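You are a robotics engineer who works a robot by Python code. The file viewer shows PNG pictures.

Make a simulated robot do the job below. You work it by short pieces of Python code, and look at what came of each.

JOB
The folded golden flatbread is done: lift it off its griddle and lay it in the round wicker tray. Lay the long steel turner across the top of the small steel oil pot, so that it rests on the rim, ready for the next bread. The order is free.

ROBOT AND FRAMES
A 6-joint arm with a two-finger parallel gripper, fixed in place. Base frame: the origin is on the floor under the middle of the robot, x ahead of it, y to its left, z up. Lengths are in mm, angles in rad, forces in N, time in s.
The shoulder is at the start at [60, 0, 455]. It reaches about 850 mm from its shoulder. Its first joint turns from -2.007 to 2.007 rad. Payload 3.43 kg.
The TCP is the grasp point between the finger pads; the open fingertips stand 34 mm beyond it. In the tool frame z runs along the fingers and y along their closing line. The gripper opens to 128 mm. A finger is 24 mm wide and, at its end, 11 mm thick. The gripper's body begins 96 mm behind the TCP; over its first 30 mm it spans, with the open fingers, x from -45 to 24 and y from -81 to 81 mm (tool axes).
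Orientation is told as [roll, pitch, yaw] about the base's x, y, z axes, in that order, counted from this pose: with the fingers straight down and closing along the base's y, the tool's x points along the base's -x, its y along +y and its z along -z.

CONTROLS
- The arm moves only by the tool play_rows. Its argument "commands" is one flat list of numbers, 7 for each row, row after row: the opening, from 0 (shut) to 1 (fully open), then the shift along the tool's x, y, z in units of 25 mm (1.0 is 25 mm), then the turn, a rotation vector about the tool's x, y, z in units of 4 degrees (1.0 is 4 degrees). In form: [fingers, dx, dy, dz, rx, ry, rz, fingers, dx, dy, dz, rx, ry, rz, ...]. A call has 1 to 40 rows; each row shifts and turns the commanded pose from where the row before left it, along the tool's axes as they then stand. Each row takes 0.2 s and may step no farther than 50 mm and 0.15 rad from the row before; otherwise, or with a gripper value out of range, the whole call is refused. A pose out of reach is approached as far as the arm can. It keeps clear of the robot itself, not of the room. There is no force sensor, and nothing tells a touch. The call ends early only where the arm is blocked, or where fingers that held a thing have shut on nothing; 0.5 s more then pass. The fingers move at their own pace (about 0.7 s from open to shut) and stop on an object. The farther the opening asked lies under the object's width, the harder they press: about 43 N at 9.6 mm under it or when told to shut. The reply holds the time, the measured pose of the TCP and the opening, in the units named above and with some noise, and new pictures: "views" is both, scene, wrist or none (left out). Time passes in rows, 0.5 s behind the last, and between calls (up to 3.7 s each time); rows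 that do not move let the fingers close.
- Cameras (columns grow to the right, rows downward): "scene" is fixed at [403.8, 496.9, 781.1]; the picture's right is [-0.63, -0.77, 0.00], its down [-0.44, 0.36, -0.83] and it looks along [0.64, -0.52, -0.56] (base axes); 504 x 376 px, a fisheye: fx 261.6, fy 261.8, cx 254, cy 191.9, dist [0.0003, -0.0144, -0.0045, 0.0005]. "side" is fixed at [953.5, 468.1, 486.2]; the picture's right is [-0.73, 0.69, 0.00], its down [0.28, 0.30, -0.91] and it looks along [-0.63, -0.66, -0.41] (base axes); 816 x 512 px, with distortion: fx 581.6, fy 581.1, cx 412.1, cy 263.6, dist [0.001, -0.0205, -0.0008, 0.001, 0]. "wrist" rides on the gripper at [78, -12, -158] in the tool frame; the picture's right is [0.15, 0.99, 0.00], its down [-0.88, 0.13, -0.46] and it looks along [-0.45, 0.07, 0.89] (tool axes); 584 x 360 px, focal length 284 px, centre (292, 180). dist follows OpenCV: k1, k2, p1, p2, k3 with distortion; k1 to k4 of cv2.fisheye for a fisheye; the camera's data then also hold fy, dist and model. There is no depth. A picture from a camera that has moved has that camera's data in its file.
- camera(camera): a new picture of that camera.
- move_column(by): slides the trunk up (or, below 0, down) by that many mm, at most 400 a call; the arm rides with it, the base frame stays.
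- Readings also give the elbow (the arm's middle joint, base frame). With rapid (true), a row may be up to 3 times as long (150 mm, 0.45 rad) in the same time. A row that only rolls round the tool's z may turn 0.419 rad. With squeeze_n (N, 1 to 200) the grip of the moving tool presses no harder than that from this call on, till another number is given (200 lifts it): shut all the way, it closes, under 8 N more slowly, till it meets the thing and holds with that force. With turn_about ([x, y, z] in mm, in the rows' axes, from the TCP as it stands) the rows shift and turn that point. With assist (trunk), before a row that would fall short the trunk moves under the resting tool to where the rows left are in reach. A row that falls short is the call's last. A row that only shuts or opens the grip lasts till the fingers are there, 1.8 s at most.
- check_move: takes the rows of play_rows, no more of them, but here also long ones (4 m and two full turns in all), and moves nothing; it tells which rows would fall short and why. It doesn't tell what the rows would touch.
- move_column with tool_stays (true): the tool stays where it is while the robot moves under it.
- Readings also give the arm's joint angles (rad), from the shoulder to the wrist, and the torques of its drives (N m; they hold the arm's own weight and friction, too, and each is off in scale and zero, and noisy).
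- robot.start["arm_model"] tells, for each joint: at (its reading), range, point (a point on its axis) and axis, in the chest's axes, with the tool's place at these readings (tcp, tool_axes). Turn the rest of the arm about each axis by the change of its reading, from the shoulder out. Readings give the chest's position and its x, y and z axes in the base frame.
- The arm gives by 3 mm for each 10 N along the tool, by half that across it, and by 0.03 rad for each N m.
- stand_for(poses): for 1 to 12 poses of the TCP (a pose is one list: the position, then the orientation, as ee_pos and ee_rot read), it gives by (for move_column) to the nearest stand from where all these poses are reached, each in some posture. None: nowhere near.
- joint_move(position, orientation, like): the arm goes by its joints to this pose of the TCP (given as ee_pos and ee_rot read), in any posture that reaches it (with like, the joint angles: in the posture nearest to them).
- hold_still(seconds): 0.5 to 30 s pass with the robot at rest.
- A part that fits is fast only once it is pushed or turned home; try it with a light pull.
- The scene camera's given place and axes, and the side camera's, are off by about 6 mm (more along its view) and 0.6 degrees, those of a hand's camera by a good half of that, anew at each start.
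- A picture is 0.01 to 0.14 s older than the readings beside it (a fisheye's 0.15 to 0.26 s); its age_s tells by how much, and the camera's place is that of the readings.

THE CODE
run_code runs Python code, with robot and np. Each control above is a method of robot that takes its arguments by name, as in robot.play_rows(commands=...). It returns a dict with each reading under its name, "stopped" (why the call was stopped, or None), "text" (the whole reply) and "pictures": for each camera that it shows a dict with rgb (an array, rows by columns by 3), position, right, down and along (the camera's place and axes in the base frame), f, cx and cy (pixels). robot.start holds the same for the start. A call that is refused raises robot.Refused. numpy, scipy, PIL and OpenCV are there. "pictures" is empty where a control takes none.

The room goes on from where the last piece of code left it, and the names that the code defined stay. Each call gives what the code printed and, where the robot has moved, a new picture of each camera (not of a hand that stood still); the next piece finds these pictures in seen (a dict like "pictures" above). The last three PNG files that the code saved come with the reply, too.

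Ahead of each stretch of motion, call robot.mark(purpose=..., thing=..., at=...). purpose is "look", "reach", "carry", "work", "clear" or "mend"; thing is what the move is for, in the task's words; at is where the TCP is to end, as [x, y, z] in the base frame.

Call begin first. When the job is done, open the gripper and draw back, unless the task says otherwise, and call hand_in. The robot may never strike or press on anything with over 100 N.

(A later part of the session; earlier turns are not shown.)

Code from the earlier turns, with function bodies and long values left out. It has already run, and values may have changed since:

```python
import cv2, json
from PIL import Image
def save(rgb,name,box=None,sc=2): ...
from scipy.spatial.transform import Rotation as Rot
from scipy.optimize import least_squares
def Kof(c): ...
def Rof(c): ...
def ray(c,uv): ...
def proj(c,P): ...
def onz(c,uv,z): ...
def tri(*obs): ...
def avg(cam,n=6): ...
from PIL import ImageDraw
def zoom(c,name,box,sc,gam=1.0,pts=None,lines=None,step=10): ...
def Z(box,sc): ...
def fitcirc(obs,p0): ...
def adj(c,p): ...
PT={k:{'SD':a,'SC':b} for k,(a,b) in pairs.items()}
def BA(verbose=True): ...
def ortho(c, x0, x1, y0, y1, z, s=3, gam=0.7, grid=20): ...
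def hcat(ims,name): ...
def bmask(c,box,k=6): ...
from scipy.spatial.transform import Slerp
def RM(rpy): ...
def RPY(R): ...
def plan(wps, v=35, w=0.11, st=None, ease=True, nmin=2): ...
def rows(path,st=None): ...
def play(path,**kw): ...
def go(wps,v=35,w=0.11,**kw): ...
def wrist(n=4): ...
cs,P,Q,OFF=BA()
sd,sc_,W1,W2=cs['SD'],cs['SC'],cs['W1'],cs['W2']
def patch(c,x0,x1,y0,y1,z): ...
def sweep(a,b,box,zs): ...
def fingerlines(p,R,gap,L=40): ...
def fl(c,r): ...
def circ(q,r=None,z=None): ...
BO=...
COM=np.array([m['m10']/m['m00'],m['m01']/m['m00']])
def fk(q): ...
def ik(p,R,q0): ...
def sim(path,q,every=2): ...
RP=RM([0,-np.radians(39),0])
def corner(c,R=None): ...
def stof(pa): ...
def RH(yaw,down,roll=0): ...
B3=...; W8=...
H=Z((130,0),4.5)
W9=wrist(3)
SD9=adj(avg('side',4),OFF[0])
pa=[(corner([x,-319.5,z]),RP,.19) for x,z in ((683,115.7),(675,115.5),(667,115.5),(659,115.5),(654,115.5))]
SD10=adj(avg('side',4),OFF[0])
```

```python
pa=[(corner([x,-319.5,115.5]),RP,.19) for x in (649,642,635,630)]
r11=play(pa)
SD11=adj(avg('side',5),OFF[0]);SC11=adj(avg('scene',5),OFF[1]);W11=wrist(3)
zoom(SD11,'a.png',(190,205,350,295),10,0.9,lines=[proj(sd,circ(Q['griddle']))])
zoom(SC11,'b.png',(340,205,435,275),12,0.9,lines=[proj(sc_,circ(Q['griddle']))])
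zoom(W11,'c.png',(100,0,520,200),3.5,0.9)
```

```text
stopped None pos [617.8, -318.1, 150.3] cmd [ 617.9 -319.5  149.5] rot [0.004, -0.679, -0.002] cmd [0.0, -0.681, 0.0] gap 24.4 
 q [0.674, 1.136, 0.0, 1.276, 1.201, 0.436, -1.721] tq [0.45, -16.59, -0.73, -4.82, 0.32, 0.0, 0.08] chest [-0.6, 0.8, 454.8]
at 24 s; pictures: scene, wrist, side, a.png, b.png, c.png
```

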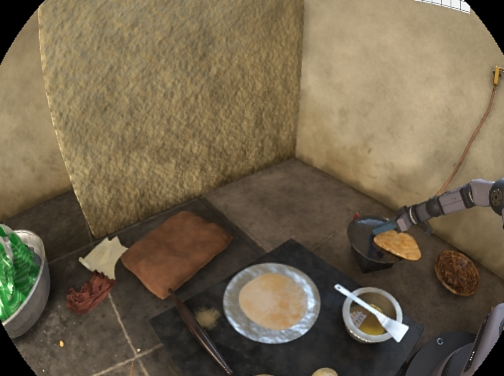

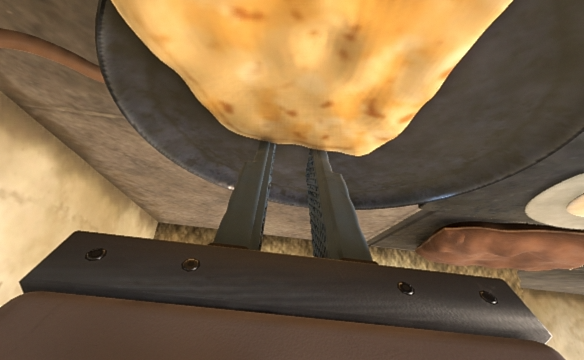

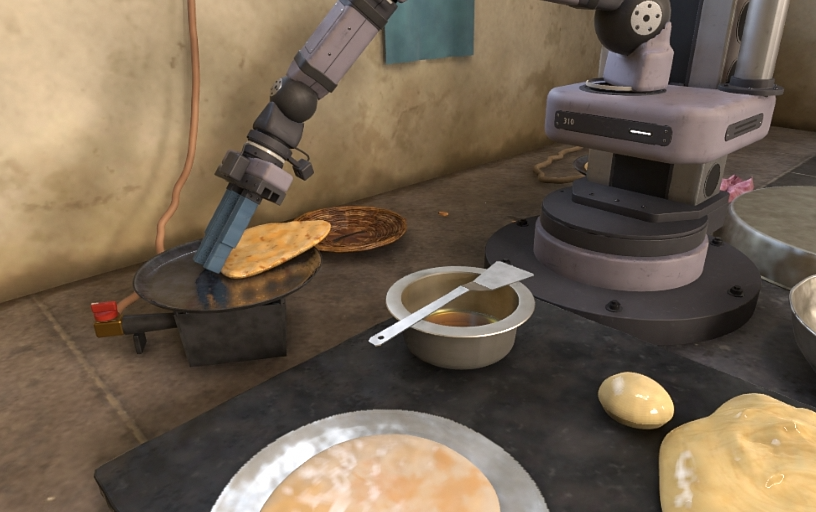

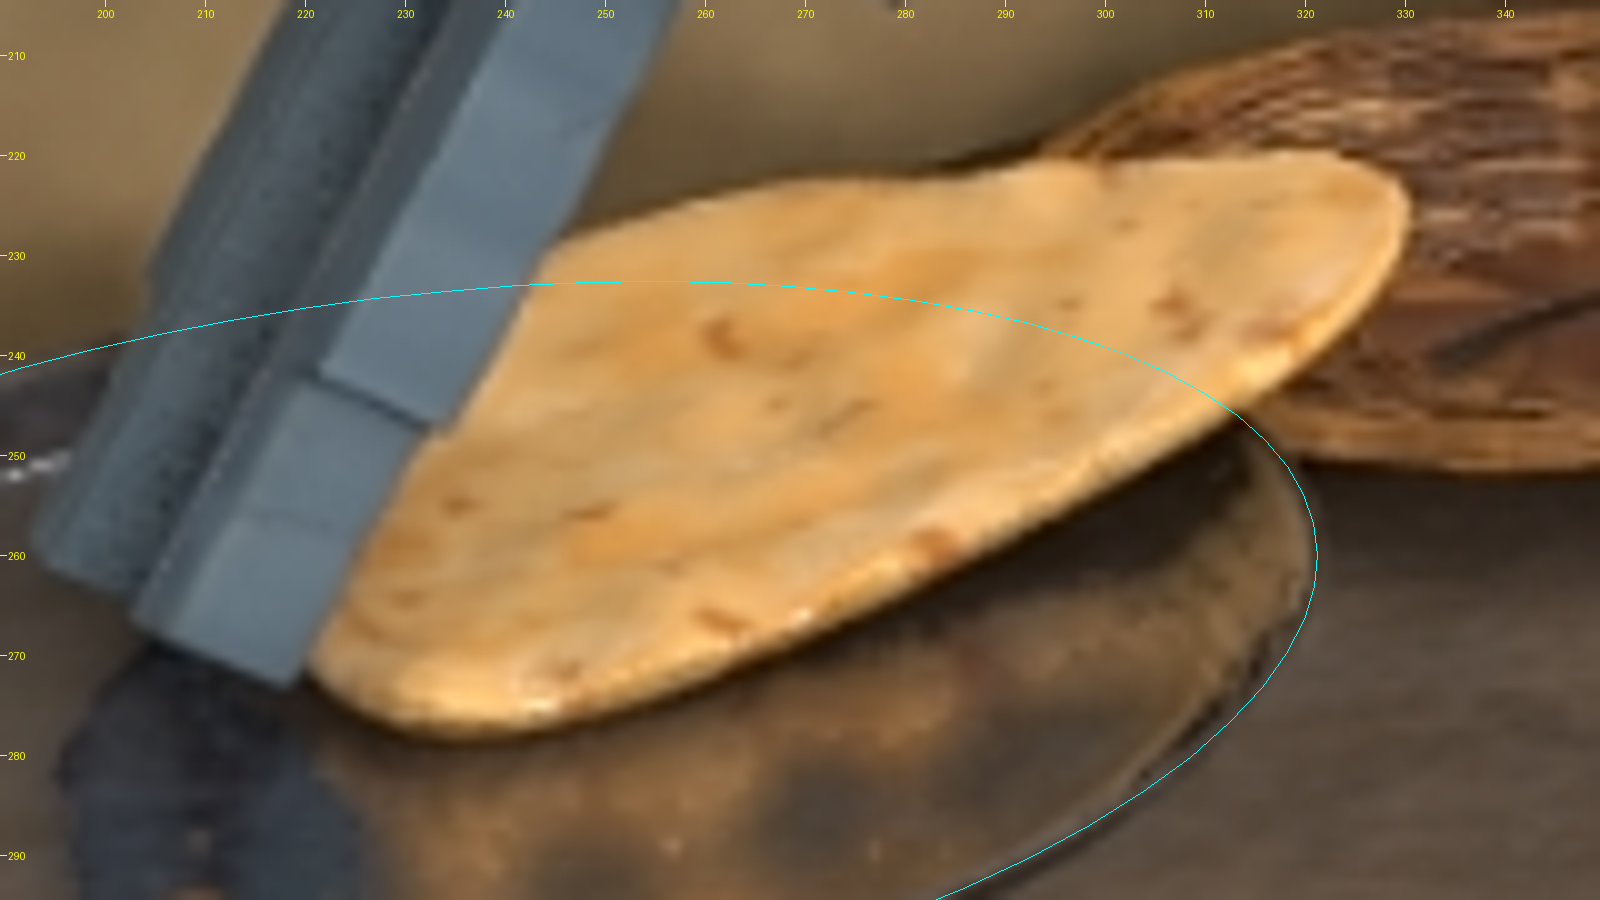

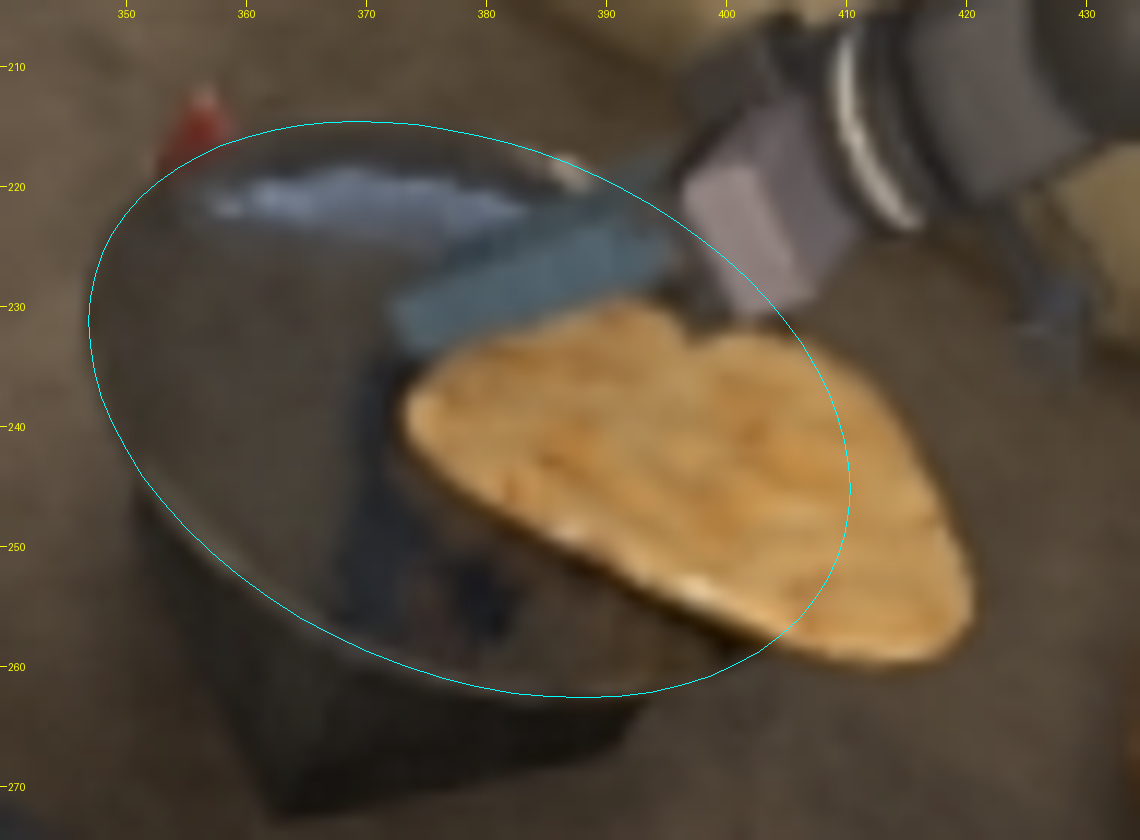

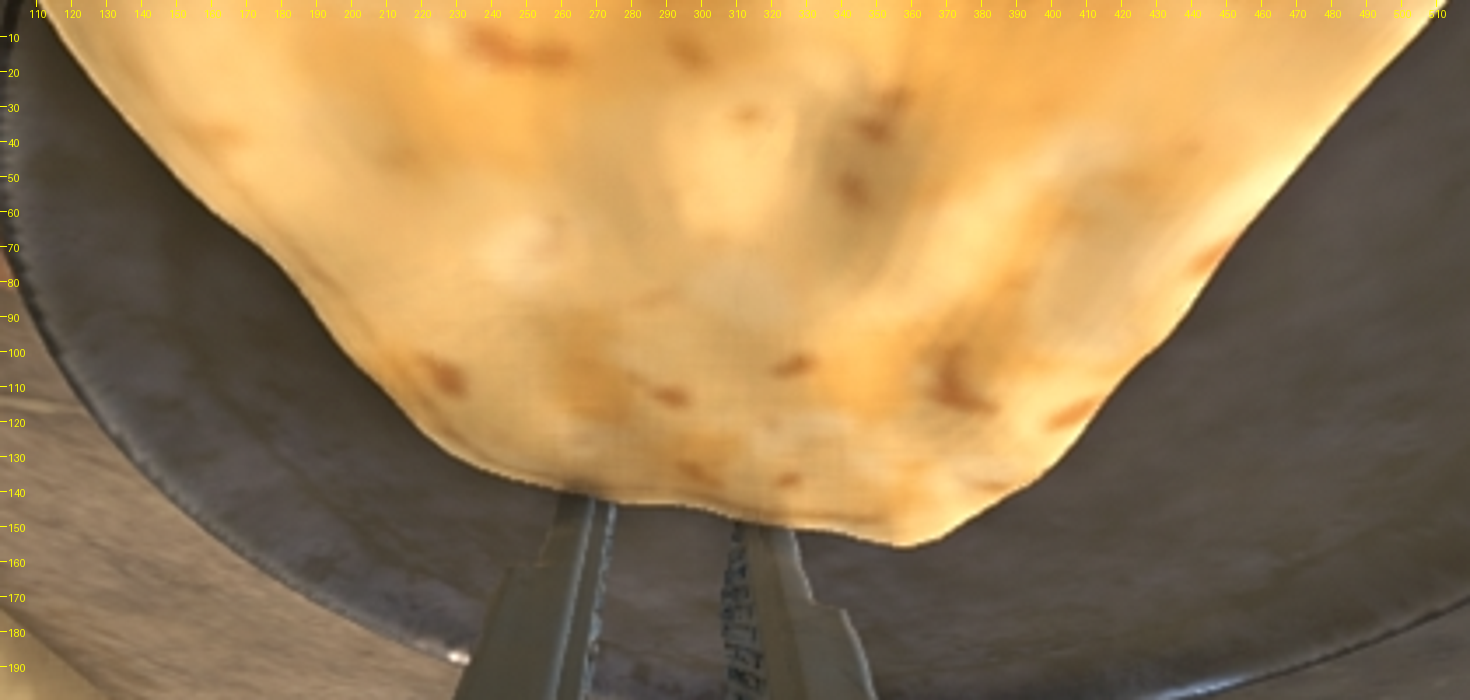

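```python
I=Z((190,205),10);J=Z((100,0),3.5)
SP={k:P[k].copy() for k in P if k[0]=='s' and k[1].isdigit()}
c0=np.array([*COM,118.])
def fitb(obs,x0):
    def f(x):
        R=Rot.from_rotvec(x[3:]).as_matrix()
        return np.concatenate([proj(c,R@(SP[k]-c0)+x[:3])[0]-uv for c,k,uv in obs])
    s=least_squares(f,x0,loss='soft_l1');R=Rot.from_rotvec(s.x[3:]).as_matrix()
    print('com',s.x[:3],'rpy deg',Rot.from_matrix(R).as_euler('xyz',degrees=True),'res',s.fun)
    return lambda X:(np.array(X,float)-c0)@R.T+s.x[:3],R
obsS=[(sd,k,I(*uv)) for k,uv in {'s1':(719,335),'s2':(1170,302),'s3':(1186,326),'s4':(1275,331),'s5':(932,543),'s6':(719,621),'s7':(590,513),'s8':(457,505),'s9':(406,599),'s10':(1125,224)}.items()]
obsW=[(W11,k,J(*uv)) for k,uv in {'s1':(512,50),'s5':(1213,256),'s6':(1070,413),'s7':(793,366),'s8':(669,396),'s9':(788,480)}.items()]
TB,RB=fitb(obsS+obsW,[535,-321,125,0,0,0])
print(TB([[503,-303,118],[520,-303,118],[545,-306,118],[707,-320,118]]))
zoom(SC11,'b.png',(340,205,435,275),10,0.9,lines=[proj(sc_,TB(B3(118)))])
```

```text
com [ 536.  -320.   123.3] rpy deg [-0.2  5.7 -0.8] res [-0.2 -0.2  0.8  0.9  0.9  0.6 -0.2  0.8 -0.1 -0.9 -0.1 -0.2 -0.6 -0.7
 -0.2  0.4  0.   1.5  0.4  1.5 -1.4  0.3  1.4  0.4  0.3 -0.   0.1  1.5
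 -0.2 -0.5 -0.4 -2.9]
[[ 426.9 -300.1  134.1]
 [ 443.8 -300.3  132.4]
 [ 468.7 -303.6  130. ]
 [ 629.7 -319.9  113.9]]
at 24 s; pictures: b.png
```

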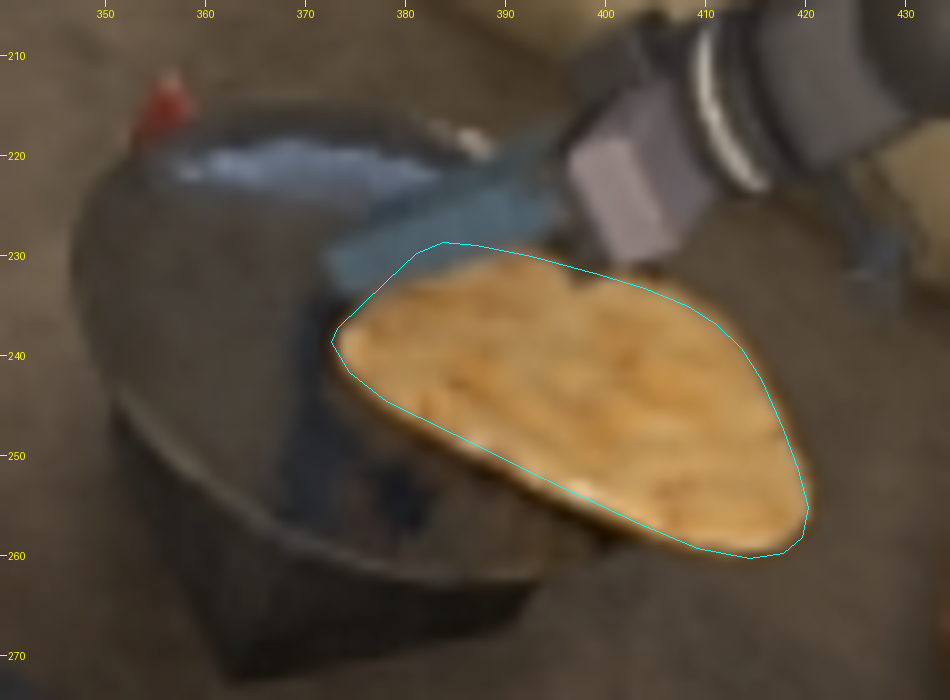

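```python
RG=RH(-8,5.3);PG=np.array([433.5,-302.5,132.7])
# roll so that the pads are parallel to the bread
n=RB[:,2];ro=np.degrees(np.arctan2(-n@RG[:,0],n@RG[:,1]));print('roll',ro);RG=RH(-8,5.3,ro*.6)
pre=PG-60*RG[:,2]
pC=plan([(corner([632,-319,145]),RP,.19),([520,-308,205],Slerp([0,1],Rot.from_matrix([RP,RG]))(.5).as_matrix(),.25),([385,-296,190],RG,.31),(pre,RG,.31)],v=30,w=.12)
sim(pC,np.array(r11['joint angles']),3)
for p,R,g in pC:
    F_=np.concatenate(fingerlines(p,R,g*128));i=F_[:,2].argmin();print(F_[i].round(),end=' ')
t=robot.check_move(commands=rows(pC))['text'];print(t)
if t.startswith('every row'):
    robot.mark(purpose='reach',thing='folded golden flatbread',at=[float(a) for a in PG])
    r12=play(pC)
    SD12=adj(avg('side',5),OFF[0]);W12=wrist(4)
    zoom(SD12,'a.png',(200,170,420,310),7,0.8,lines=[proj(sd,TB(B3(118)))]+fl(sd,r12))
    zoom(W12,'b.png',(190,60,400,270),5,0.7,lines=[proj(W12,TB(B3(118))),proj(W12,circ(Q['griddle']))])
```

```text
roll -0.8814089622661048
0 [ 619.1 -319.3  163.4] [0.67, 1.11, 0.0, 1.28, 1.16, 0.44, -1.68] dq 0.04 e 0.0 wrist [ 461.2 -319.4  358.4] r 561.0 elb [ 279.5 -174.6  556. ]
3 [ 607.4 -316.8  192.4] [0.73, 1.04, -0.0, 1.39, 1.4, 0.56, -1.73] dq 0.13 e 0.0 wrist [ 429.4 -332.3  368.8] r 543.0 elb [ 262.7 -182.3  575.5]
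6 [ 563.  -312.2  202.6] [0.85, 0.99, 0.0, 1.62, 1.72, 0.76, -1.87] dq 0.09 e 0.0 wrist [ 358.8 -338.4  346.1] r 493.0 elb [ 236.4 -199.7  588.6]
9 [ 513.7 -307.4  205. ] [0.97, 1.0, -0.0, 1.8, 1.9, 1.0, -1.9] dq 0.08 e 0.0 wrist [ 287.5 -330.8  311.3] r 438.0 elb [ 211.8 -220.8  585.5]
12 [ 455.5 -302.5  202.6] [1.11, 1.06, -0.0, 1.96, 1.97, 1.25, -1.87] dq 0.08 e 0.0 wrist [ 214.3 -310.   271.4] r 377.0 elb [ 182.8 -246.9  568.2]
15 [ 400.3 -297.7  195.3] [1.25, 1.18, -0.0, 2.06, 1.98, 1.47, -1.79] dq 0.07 e 0.0 wrist [ 152.6 -278.1  231. ] r 317.0 elb [ 150.6 -272.2  535.9]
18 [ 376.  -294.5  152.3] [1.31, 1.37, 0.0, 1.98, 1.98, 1.56, -1.77] dq 0.09 e 0.0 wrist [ 128.5 -259.8  175.5] r 290.0 elb [ 135.8 -287.3  479.1]
19 [ 374.3 -294.2  138.2] [1.32, 1.42, -0.0, 1.94, 1.97, 1.56, -1.78] dq 0.05 e 0.0 wrist [ 126.8 -259.4  161.4] r 289.0 elb [ 134.4 -288.5  464.9]
[ 631. -331.  129.] [ 632. -342.  146.] [ 629. -339.  151.] [ 620. -336.  156.] [ 609. -332.  159.] [ 594. -329.  161.] [ 579. -325.  163.] [ 563. -321.  164.] [ 547. -317.  165.] [ 533. -313.  165.] [ 517. -310.  164.] [ 499. -306.  164.] [ 480. -302.  163.] [ 461. -299.  162.] [ 444. -295.  161.] [ 430. -292.  159.] [ 420. -290.  157.] [ 413. -288.  145.] [ 408. -287.  118.] [ 407. -287.  104.] every row is in reach
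stopped None pos [374.2, -293.5, 138.6] cmd [ 374.3 -294.2  138.2] rot [1.482, -0.011, -1.703] cmd [1.478, -0.009, -1.71] gap 39.5 
 q [1.321, 1.421, 0.0, 1.936, 1.963, 1.564, -1.78] tq [0.34, -12.95, -0.72, 1.01, -0.08, 1.06, 0.07] chest [-0.6, 0.8, 454.9]
at 28 s; pictures: scene, wrist, side, a.png, b.png
```

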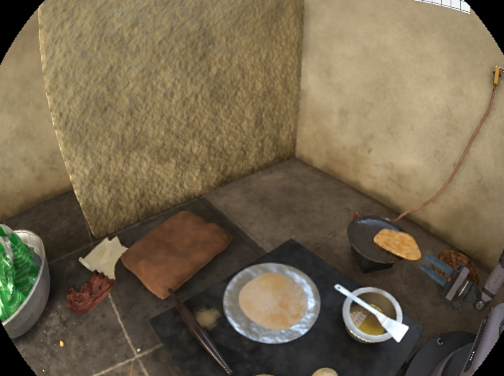

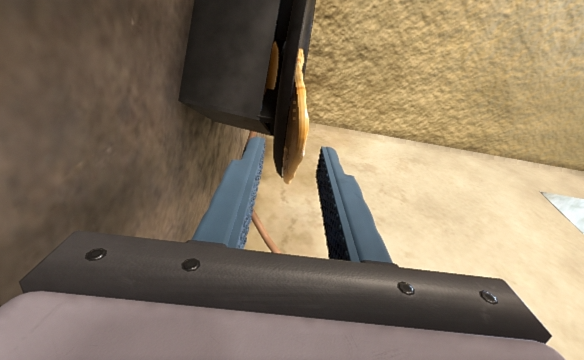

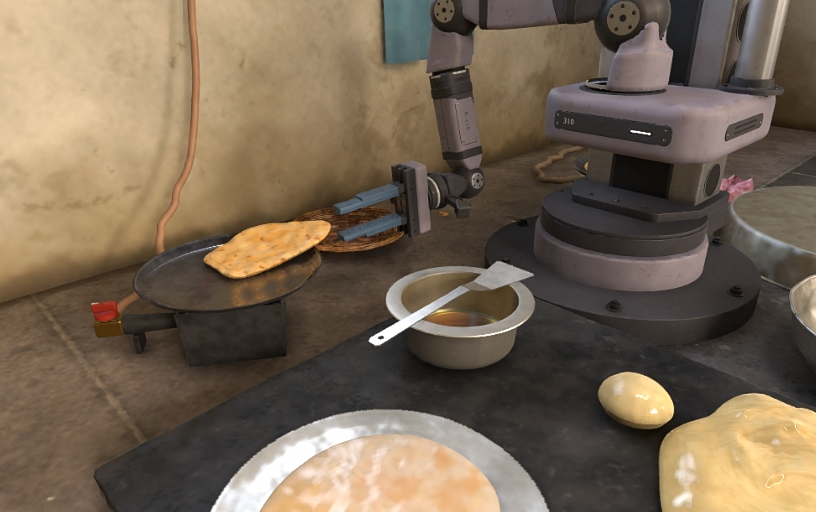

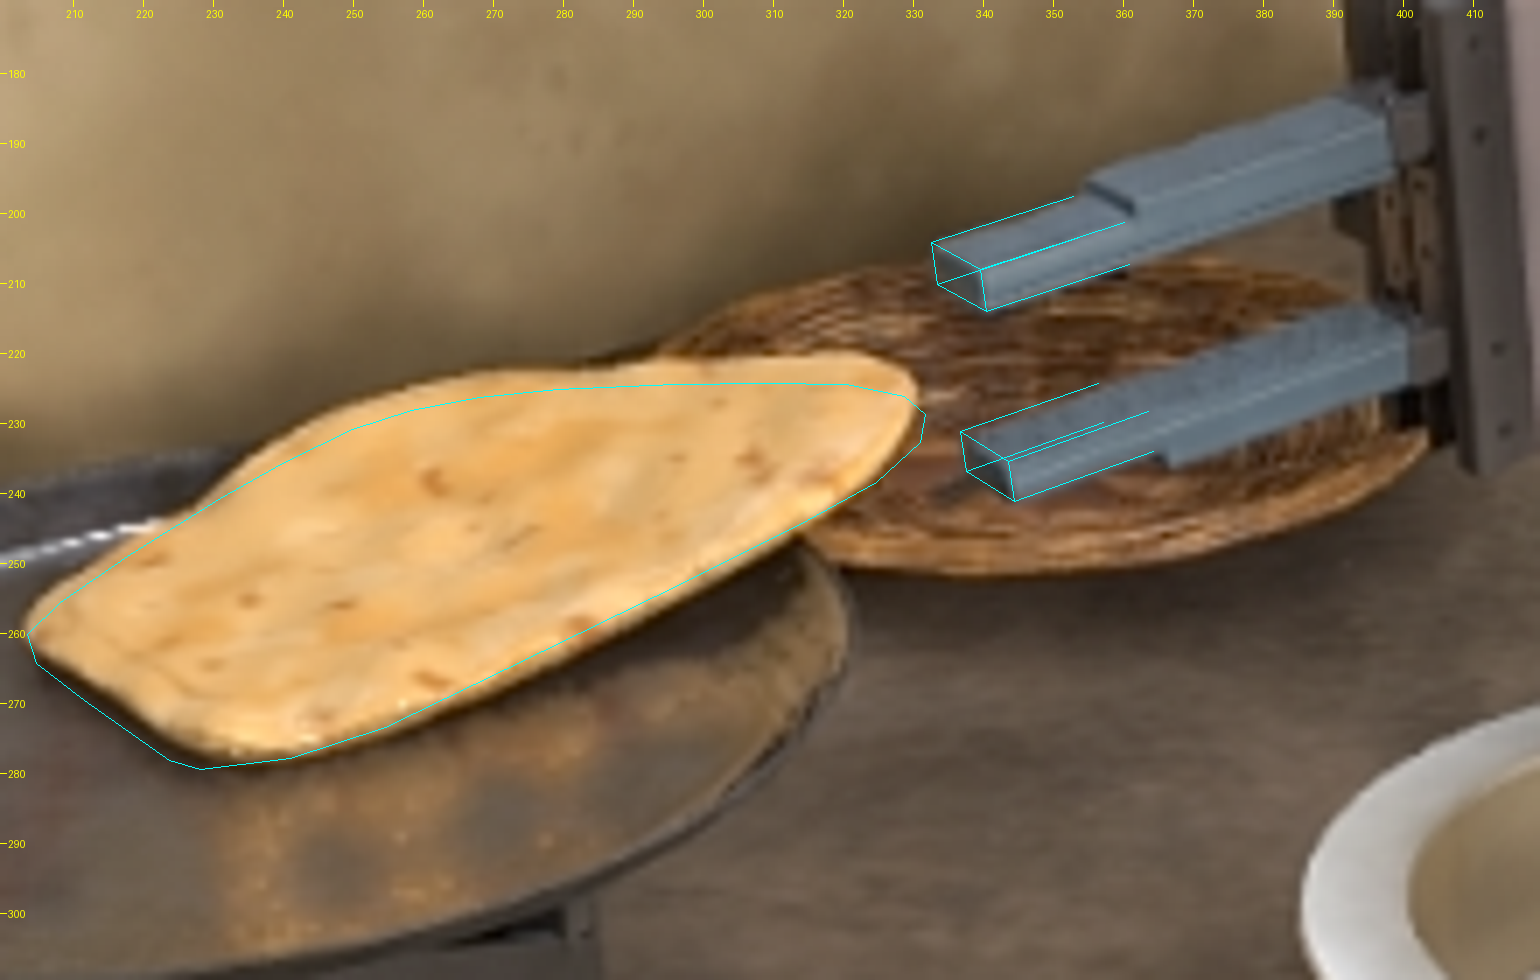

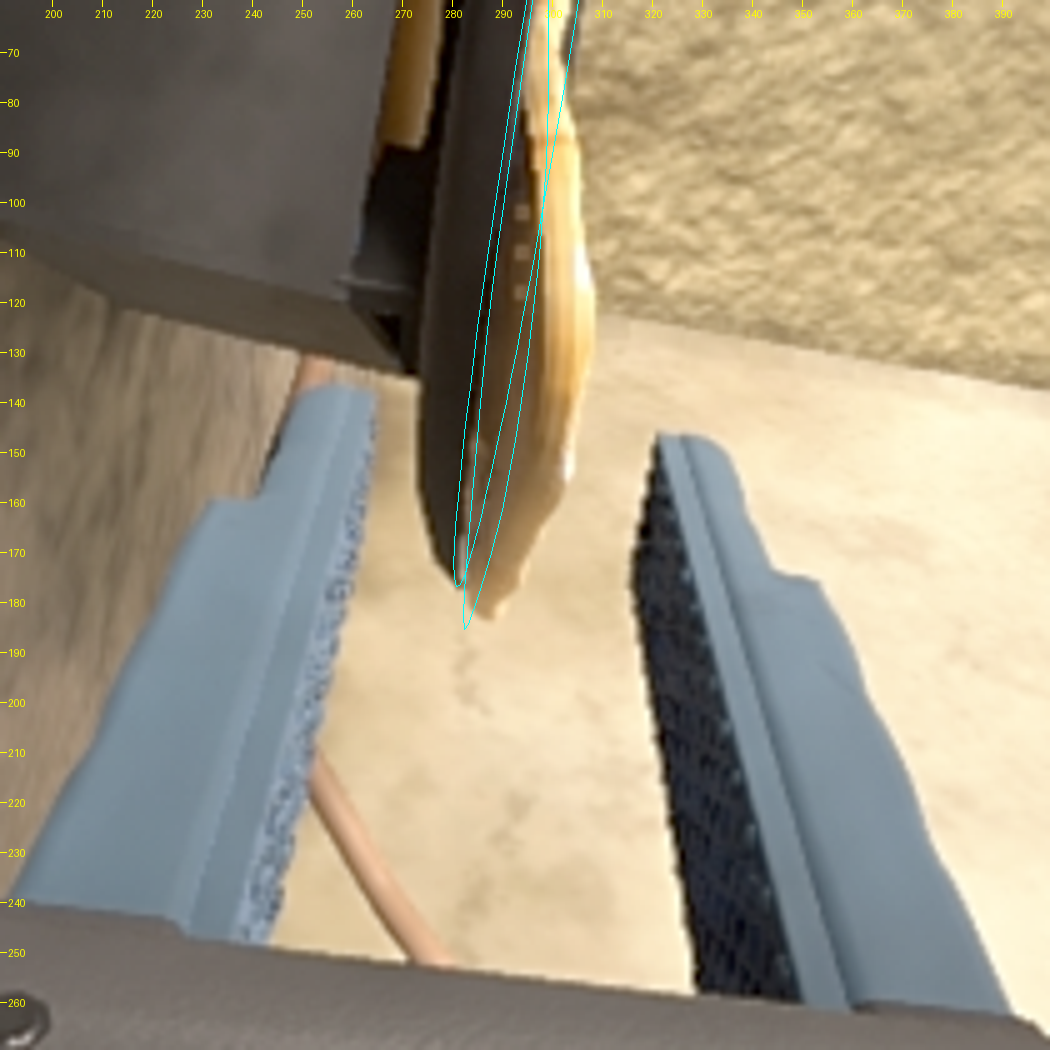

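```python
# unroll the picture along the bread's outline (vertical wall through the outline)
O=TB(np.c_[BO,np.full(len(BO),118)])
idx=[20,21,22,23,24,0,1,2,3,4,5,6,7]
Oe=O[idx];s_=np.r_[0,np.cumsum(np.linalg.norm(np.diff(Oe[:,:2],axis=0),axis=1))]
ss=np.arange(0,s_[-1],.2);xy=np.c_[np.interp(ss,s_,Oe[:,0]),np.interp(ss,s_,Oe[:,1])];zs=np.arange(155,105,-.1)
ims=[]
for c in (W12,SD12):
    X=np.c_[np.tile(xy,(len(zs),1)),np.repeat(zs,len(xy))]
    uv=proj(c,X).reshape(len(zs),len(xy),2).astype(np.float32)
    im=Image.fromarray(cv2.remap(c['rgb'],uv[...,0],uv[...,1],cv2.INTER_CUBIC));d=ImageDraw.Draw(im)
    for z in range(110,155,5):
        d.text((0,(155-z)*10-5),str(z),fill='red')
        for s in s_: d.line([s*5-4,(155-z)*10,s*5+4,(155-z)*10],fill='blue')
    for s,o in zip(s_,Oe): d.text((s*5-20,0),'%d,%d'%tuple(o[:2]),fill='red')
    ims.append(np.array(im))
Image.fromarray(np.vstack(ims)).save('a.png')
zoom(W12,'b.png',(255,35,335,195),7,0.8)
```

```text
at 28 s; pictures: a.png, b.png
```

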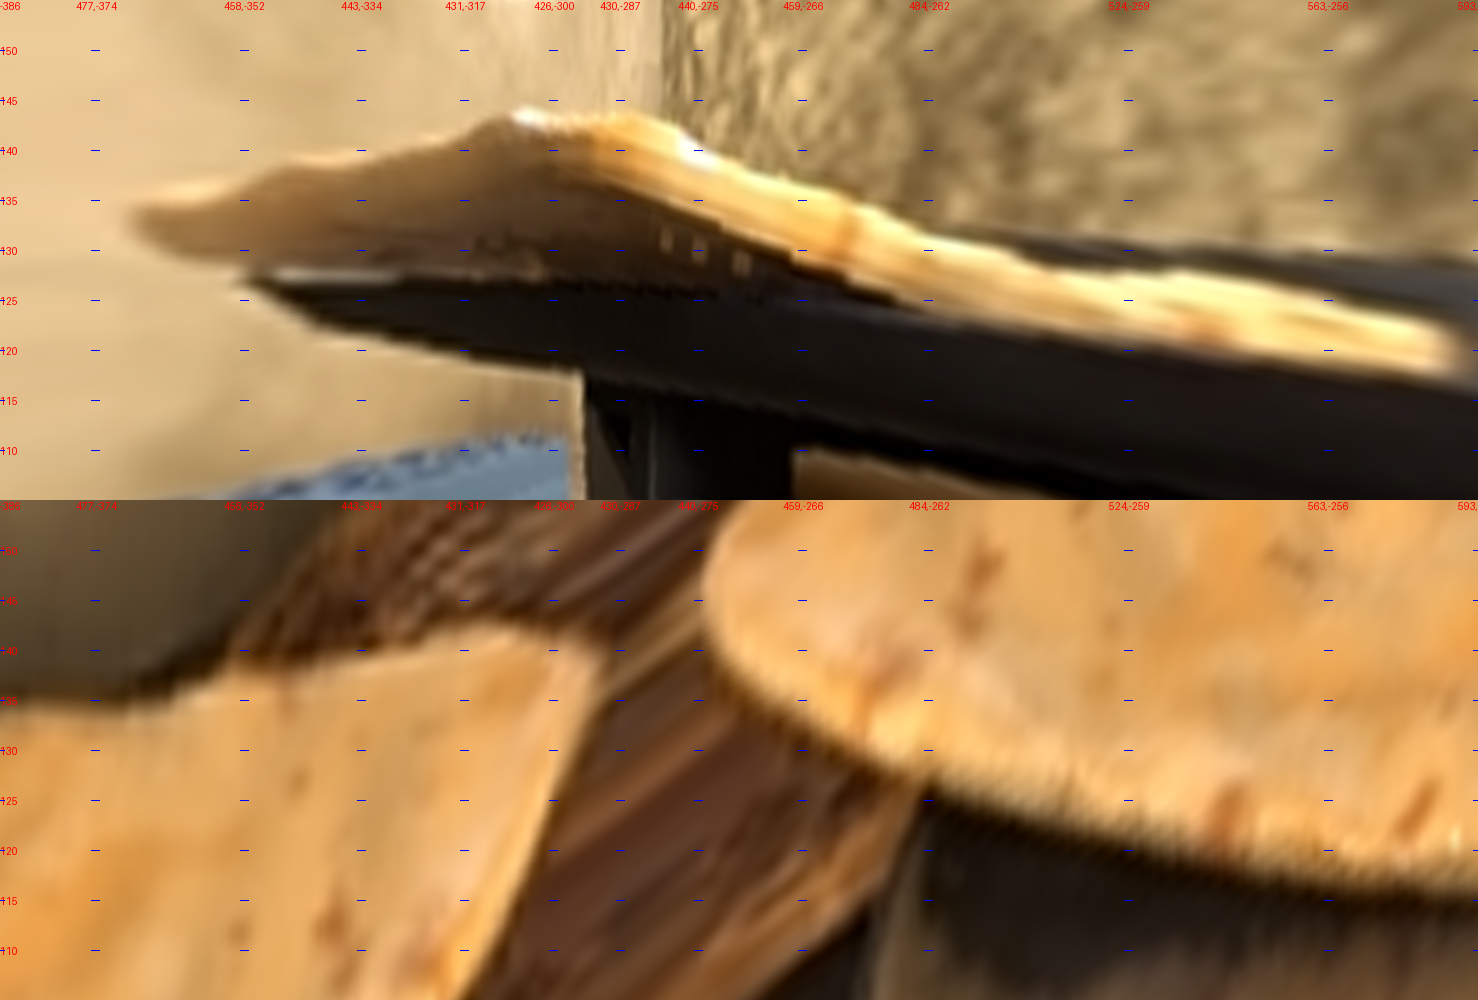

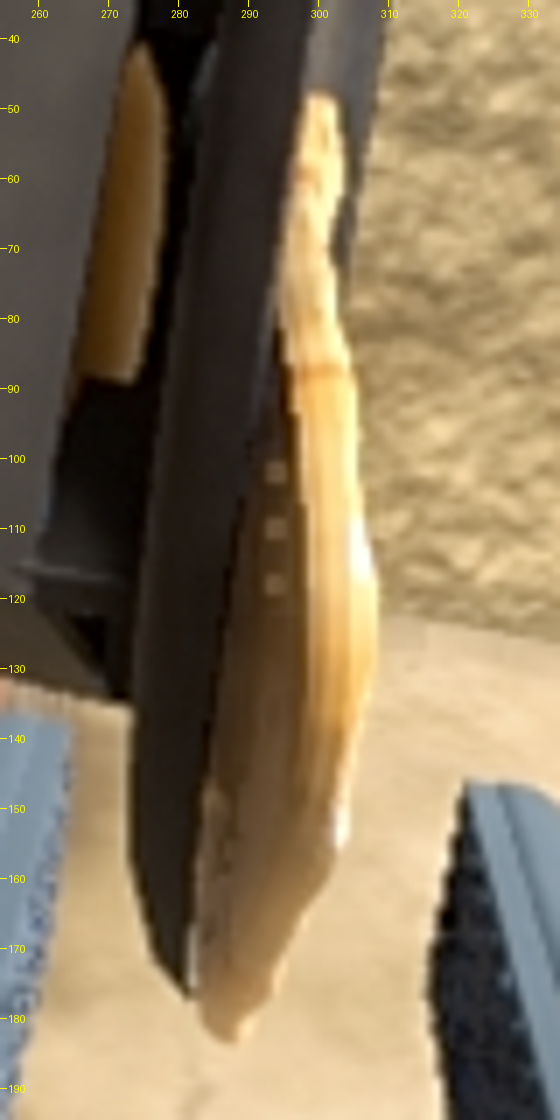

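```python
RG=RH(-8,11.5,-1.5);PG=np.array([436,-303.5,137.8])
pa=plan([(PG-35*RG[:,2]-[0,0,1.5],RH(-8,9.5,-1),.29),(PG,RG,.24)],v=16,w=.05)
pa+=[(PG,RG,0.0)]*2
r13=play(pa,squeeze_n=16)
SD13=adj(avg('side',4),OFF[0]);W13=wrist(3)
zoom(SD13,'a.png',(190,170,420,310),6.5,0.8,lines=[proj(sd,circ(Q['griddle']))])
zoom(W13,'b.png',(190,20,400,270),4,0.7)
```

```text
stopped None pos [435.7, -302.2, 138.1] cmd [ 436.  -303.5  137.8] rot [1.374, -0.026, -1.704] cmd [1.37, -0.026, -1.705] gap 6.3 
 q [1.114, 1.326, 0.0, 1.918, 2.18, 1.431, -1.682] tq [0.23, -11.92, -0.71, 0.05, 0.05, 0.52, 0.08] chest [-0.6, 0.8, 454.8]
at 32 s; pictures: scene, wrist, side, a.png, b.png
```

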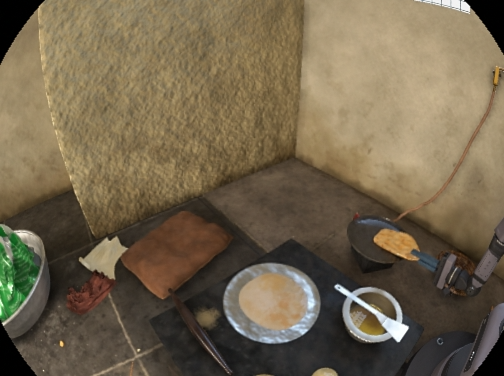

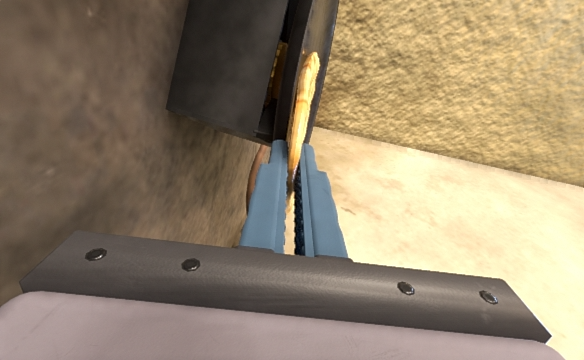

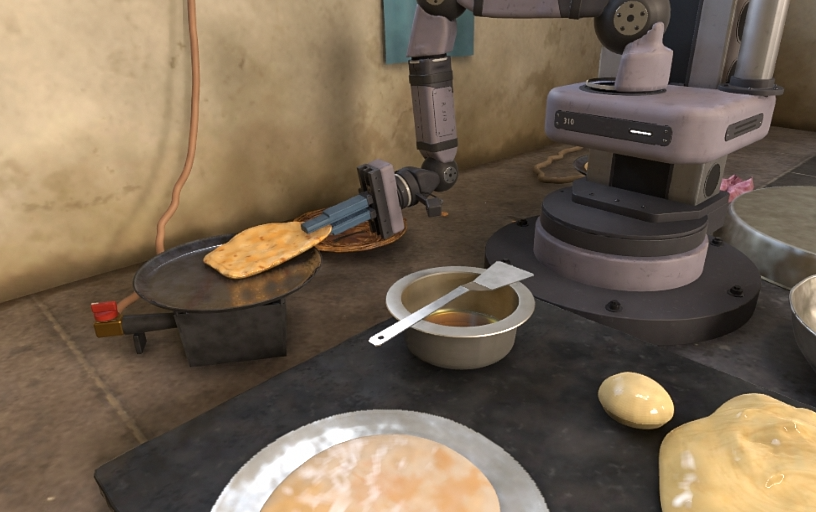

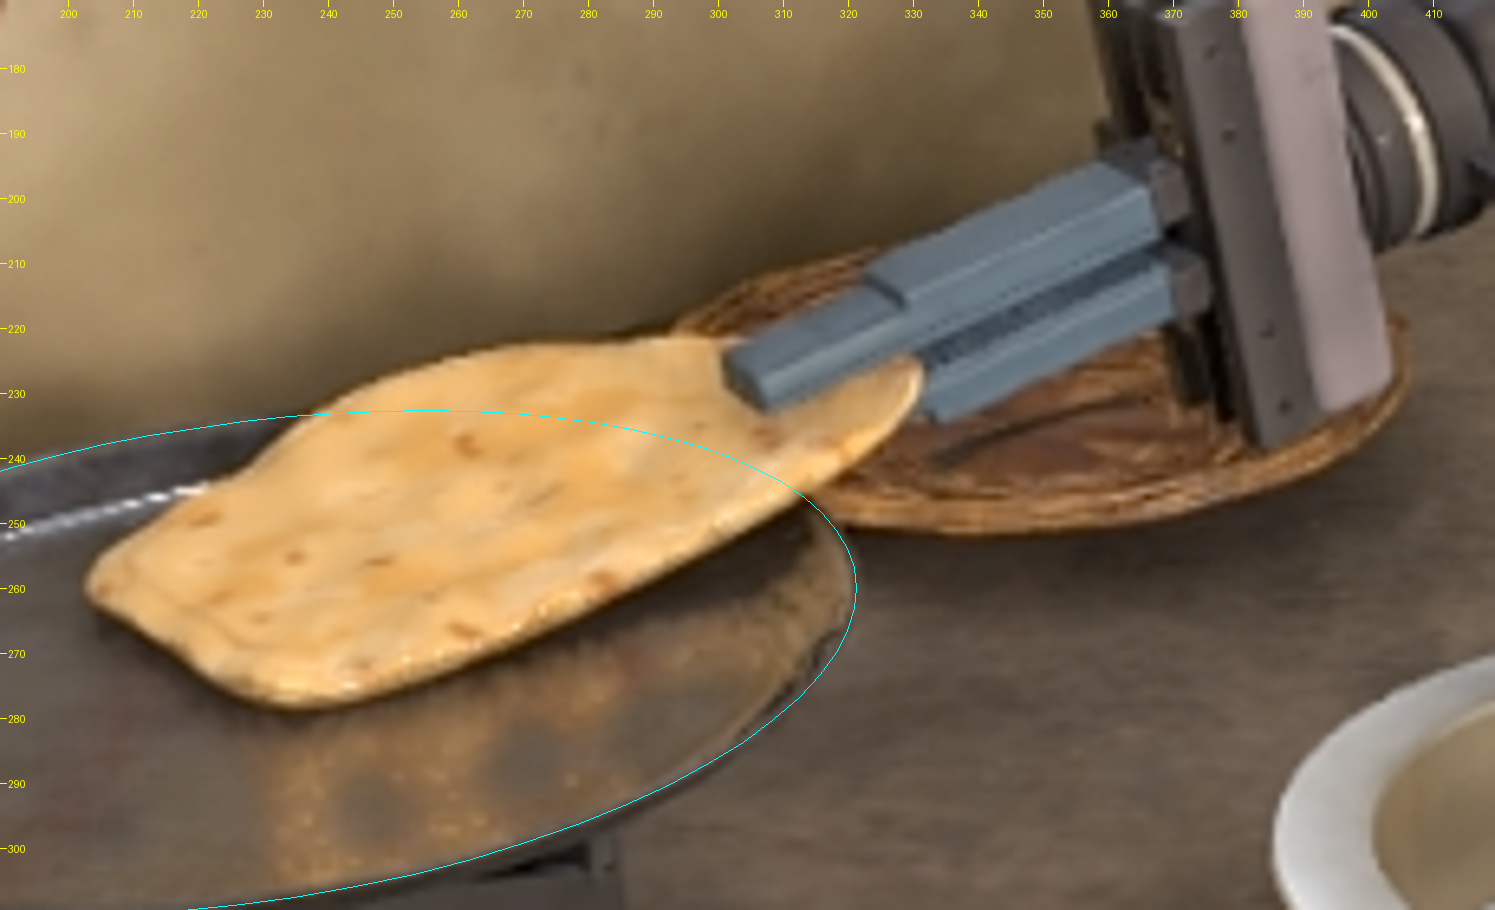

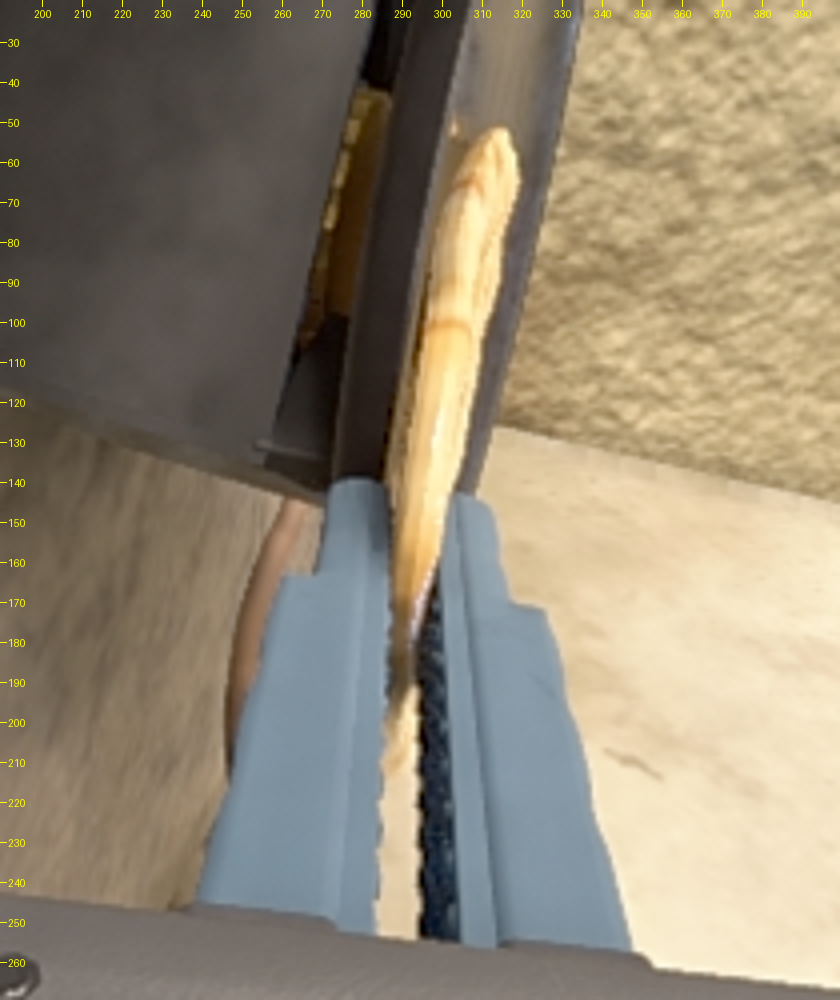

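```python
robot.mark(purpose='carry',thing='folded golden flatbread',at=[180,-435,62])
pa=plan([([432,-305,240],RH(-10,8,-1),0)],v=18)
print(robot.check_move(commands=rows(pa))['text'])
r14=play(pa)
SD14=adj(avg('side',4),OFF[0]);W14=wrist(3);SC14=adj(avg('scene',4),OFF[1])
zoom(SD14,'a.png',(170,120,400,290),6.5,0.8,lines=[proj(sd,circ(Q['griddle']))])
zoom(W14,'b.png',(130,0,380,270),4,0.7)
```

```text
every row is in reach
stopped None pos [432.1, -303.4, 240.0] cmd [ 432. -305.  240.] rot [1.43, -0.017, -1.743] cmd [1.431, -0.017, -1.743] gap 6.0 
 q [1.117, 1.023, 0.0, 2.175, 2.203, 1.463, -1.632] tq [0.41, -12.83, -0.79, -0.79, -0.1, 1.4, 0.05] chest [-0.6, 0.8, 454.8]
at 34 s; pictures: scene, wrist, side, a.png, b.png
```

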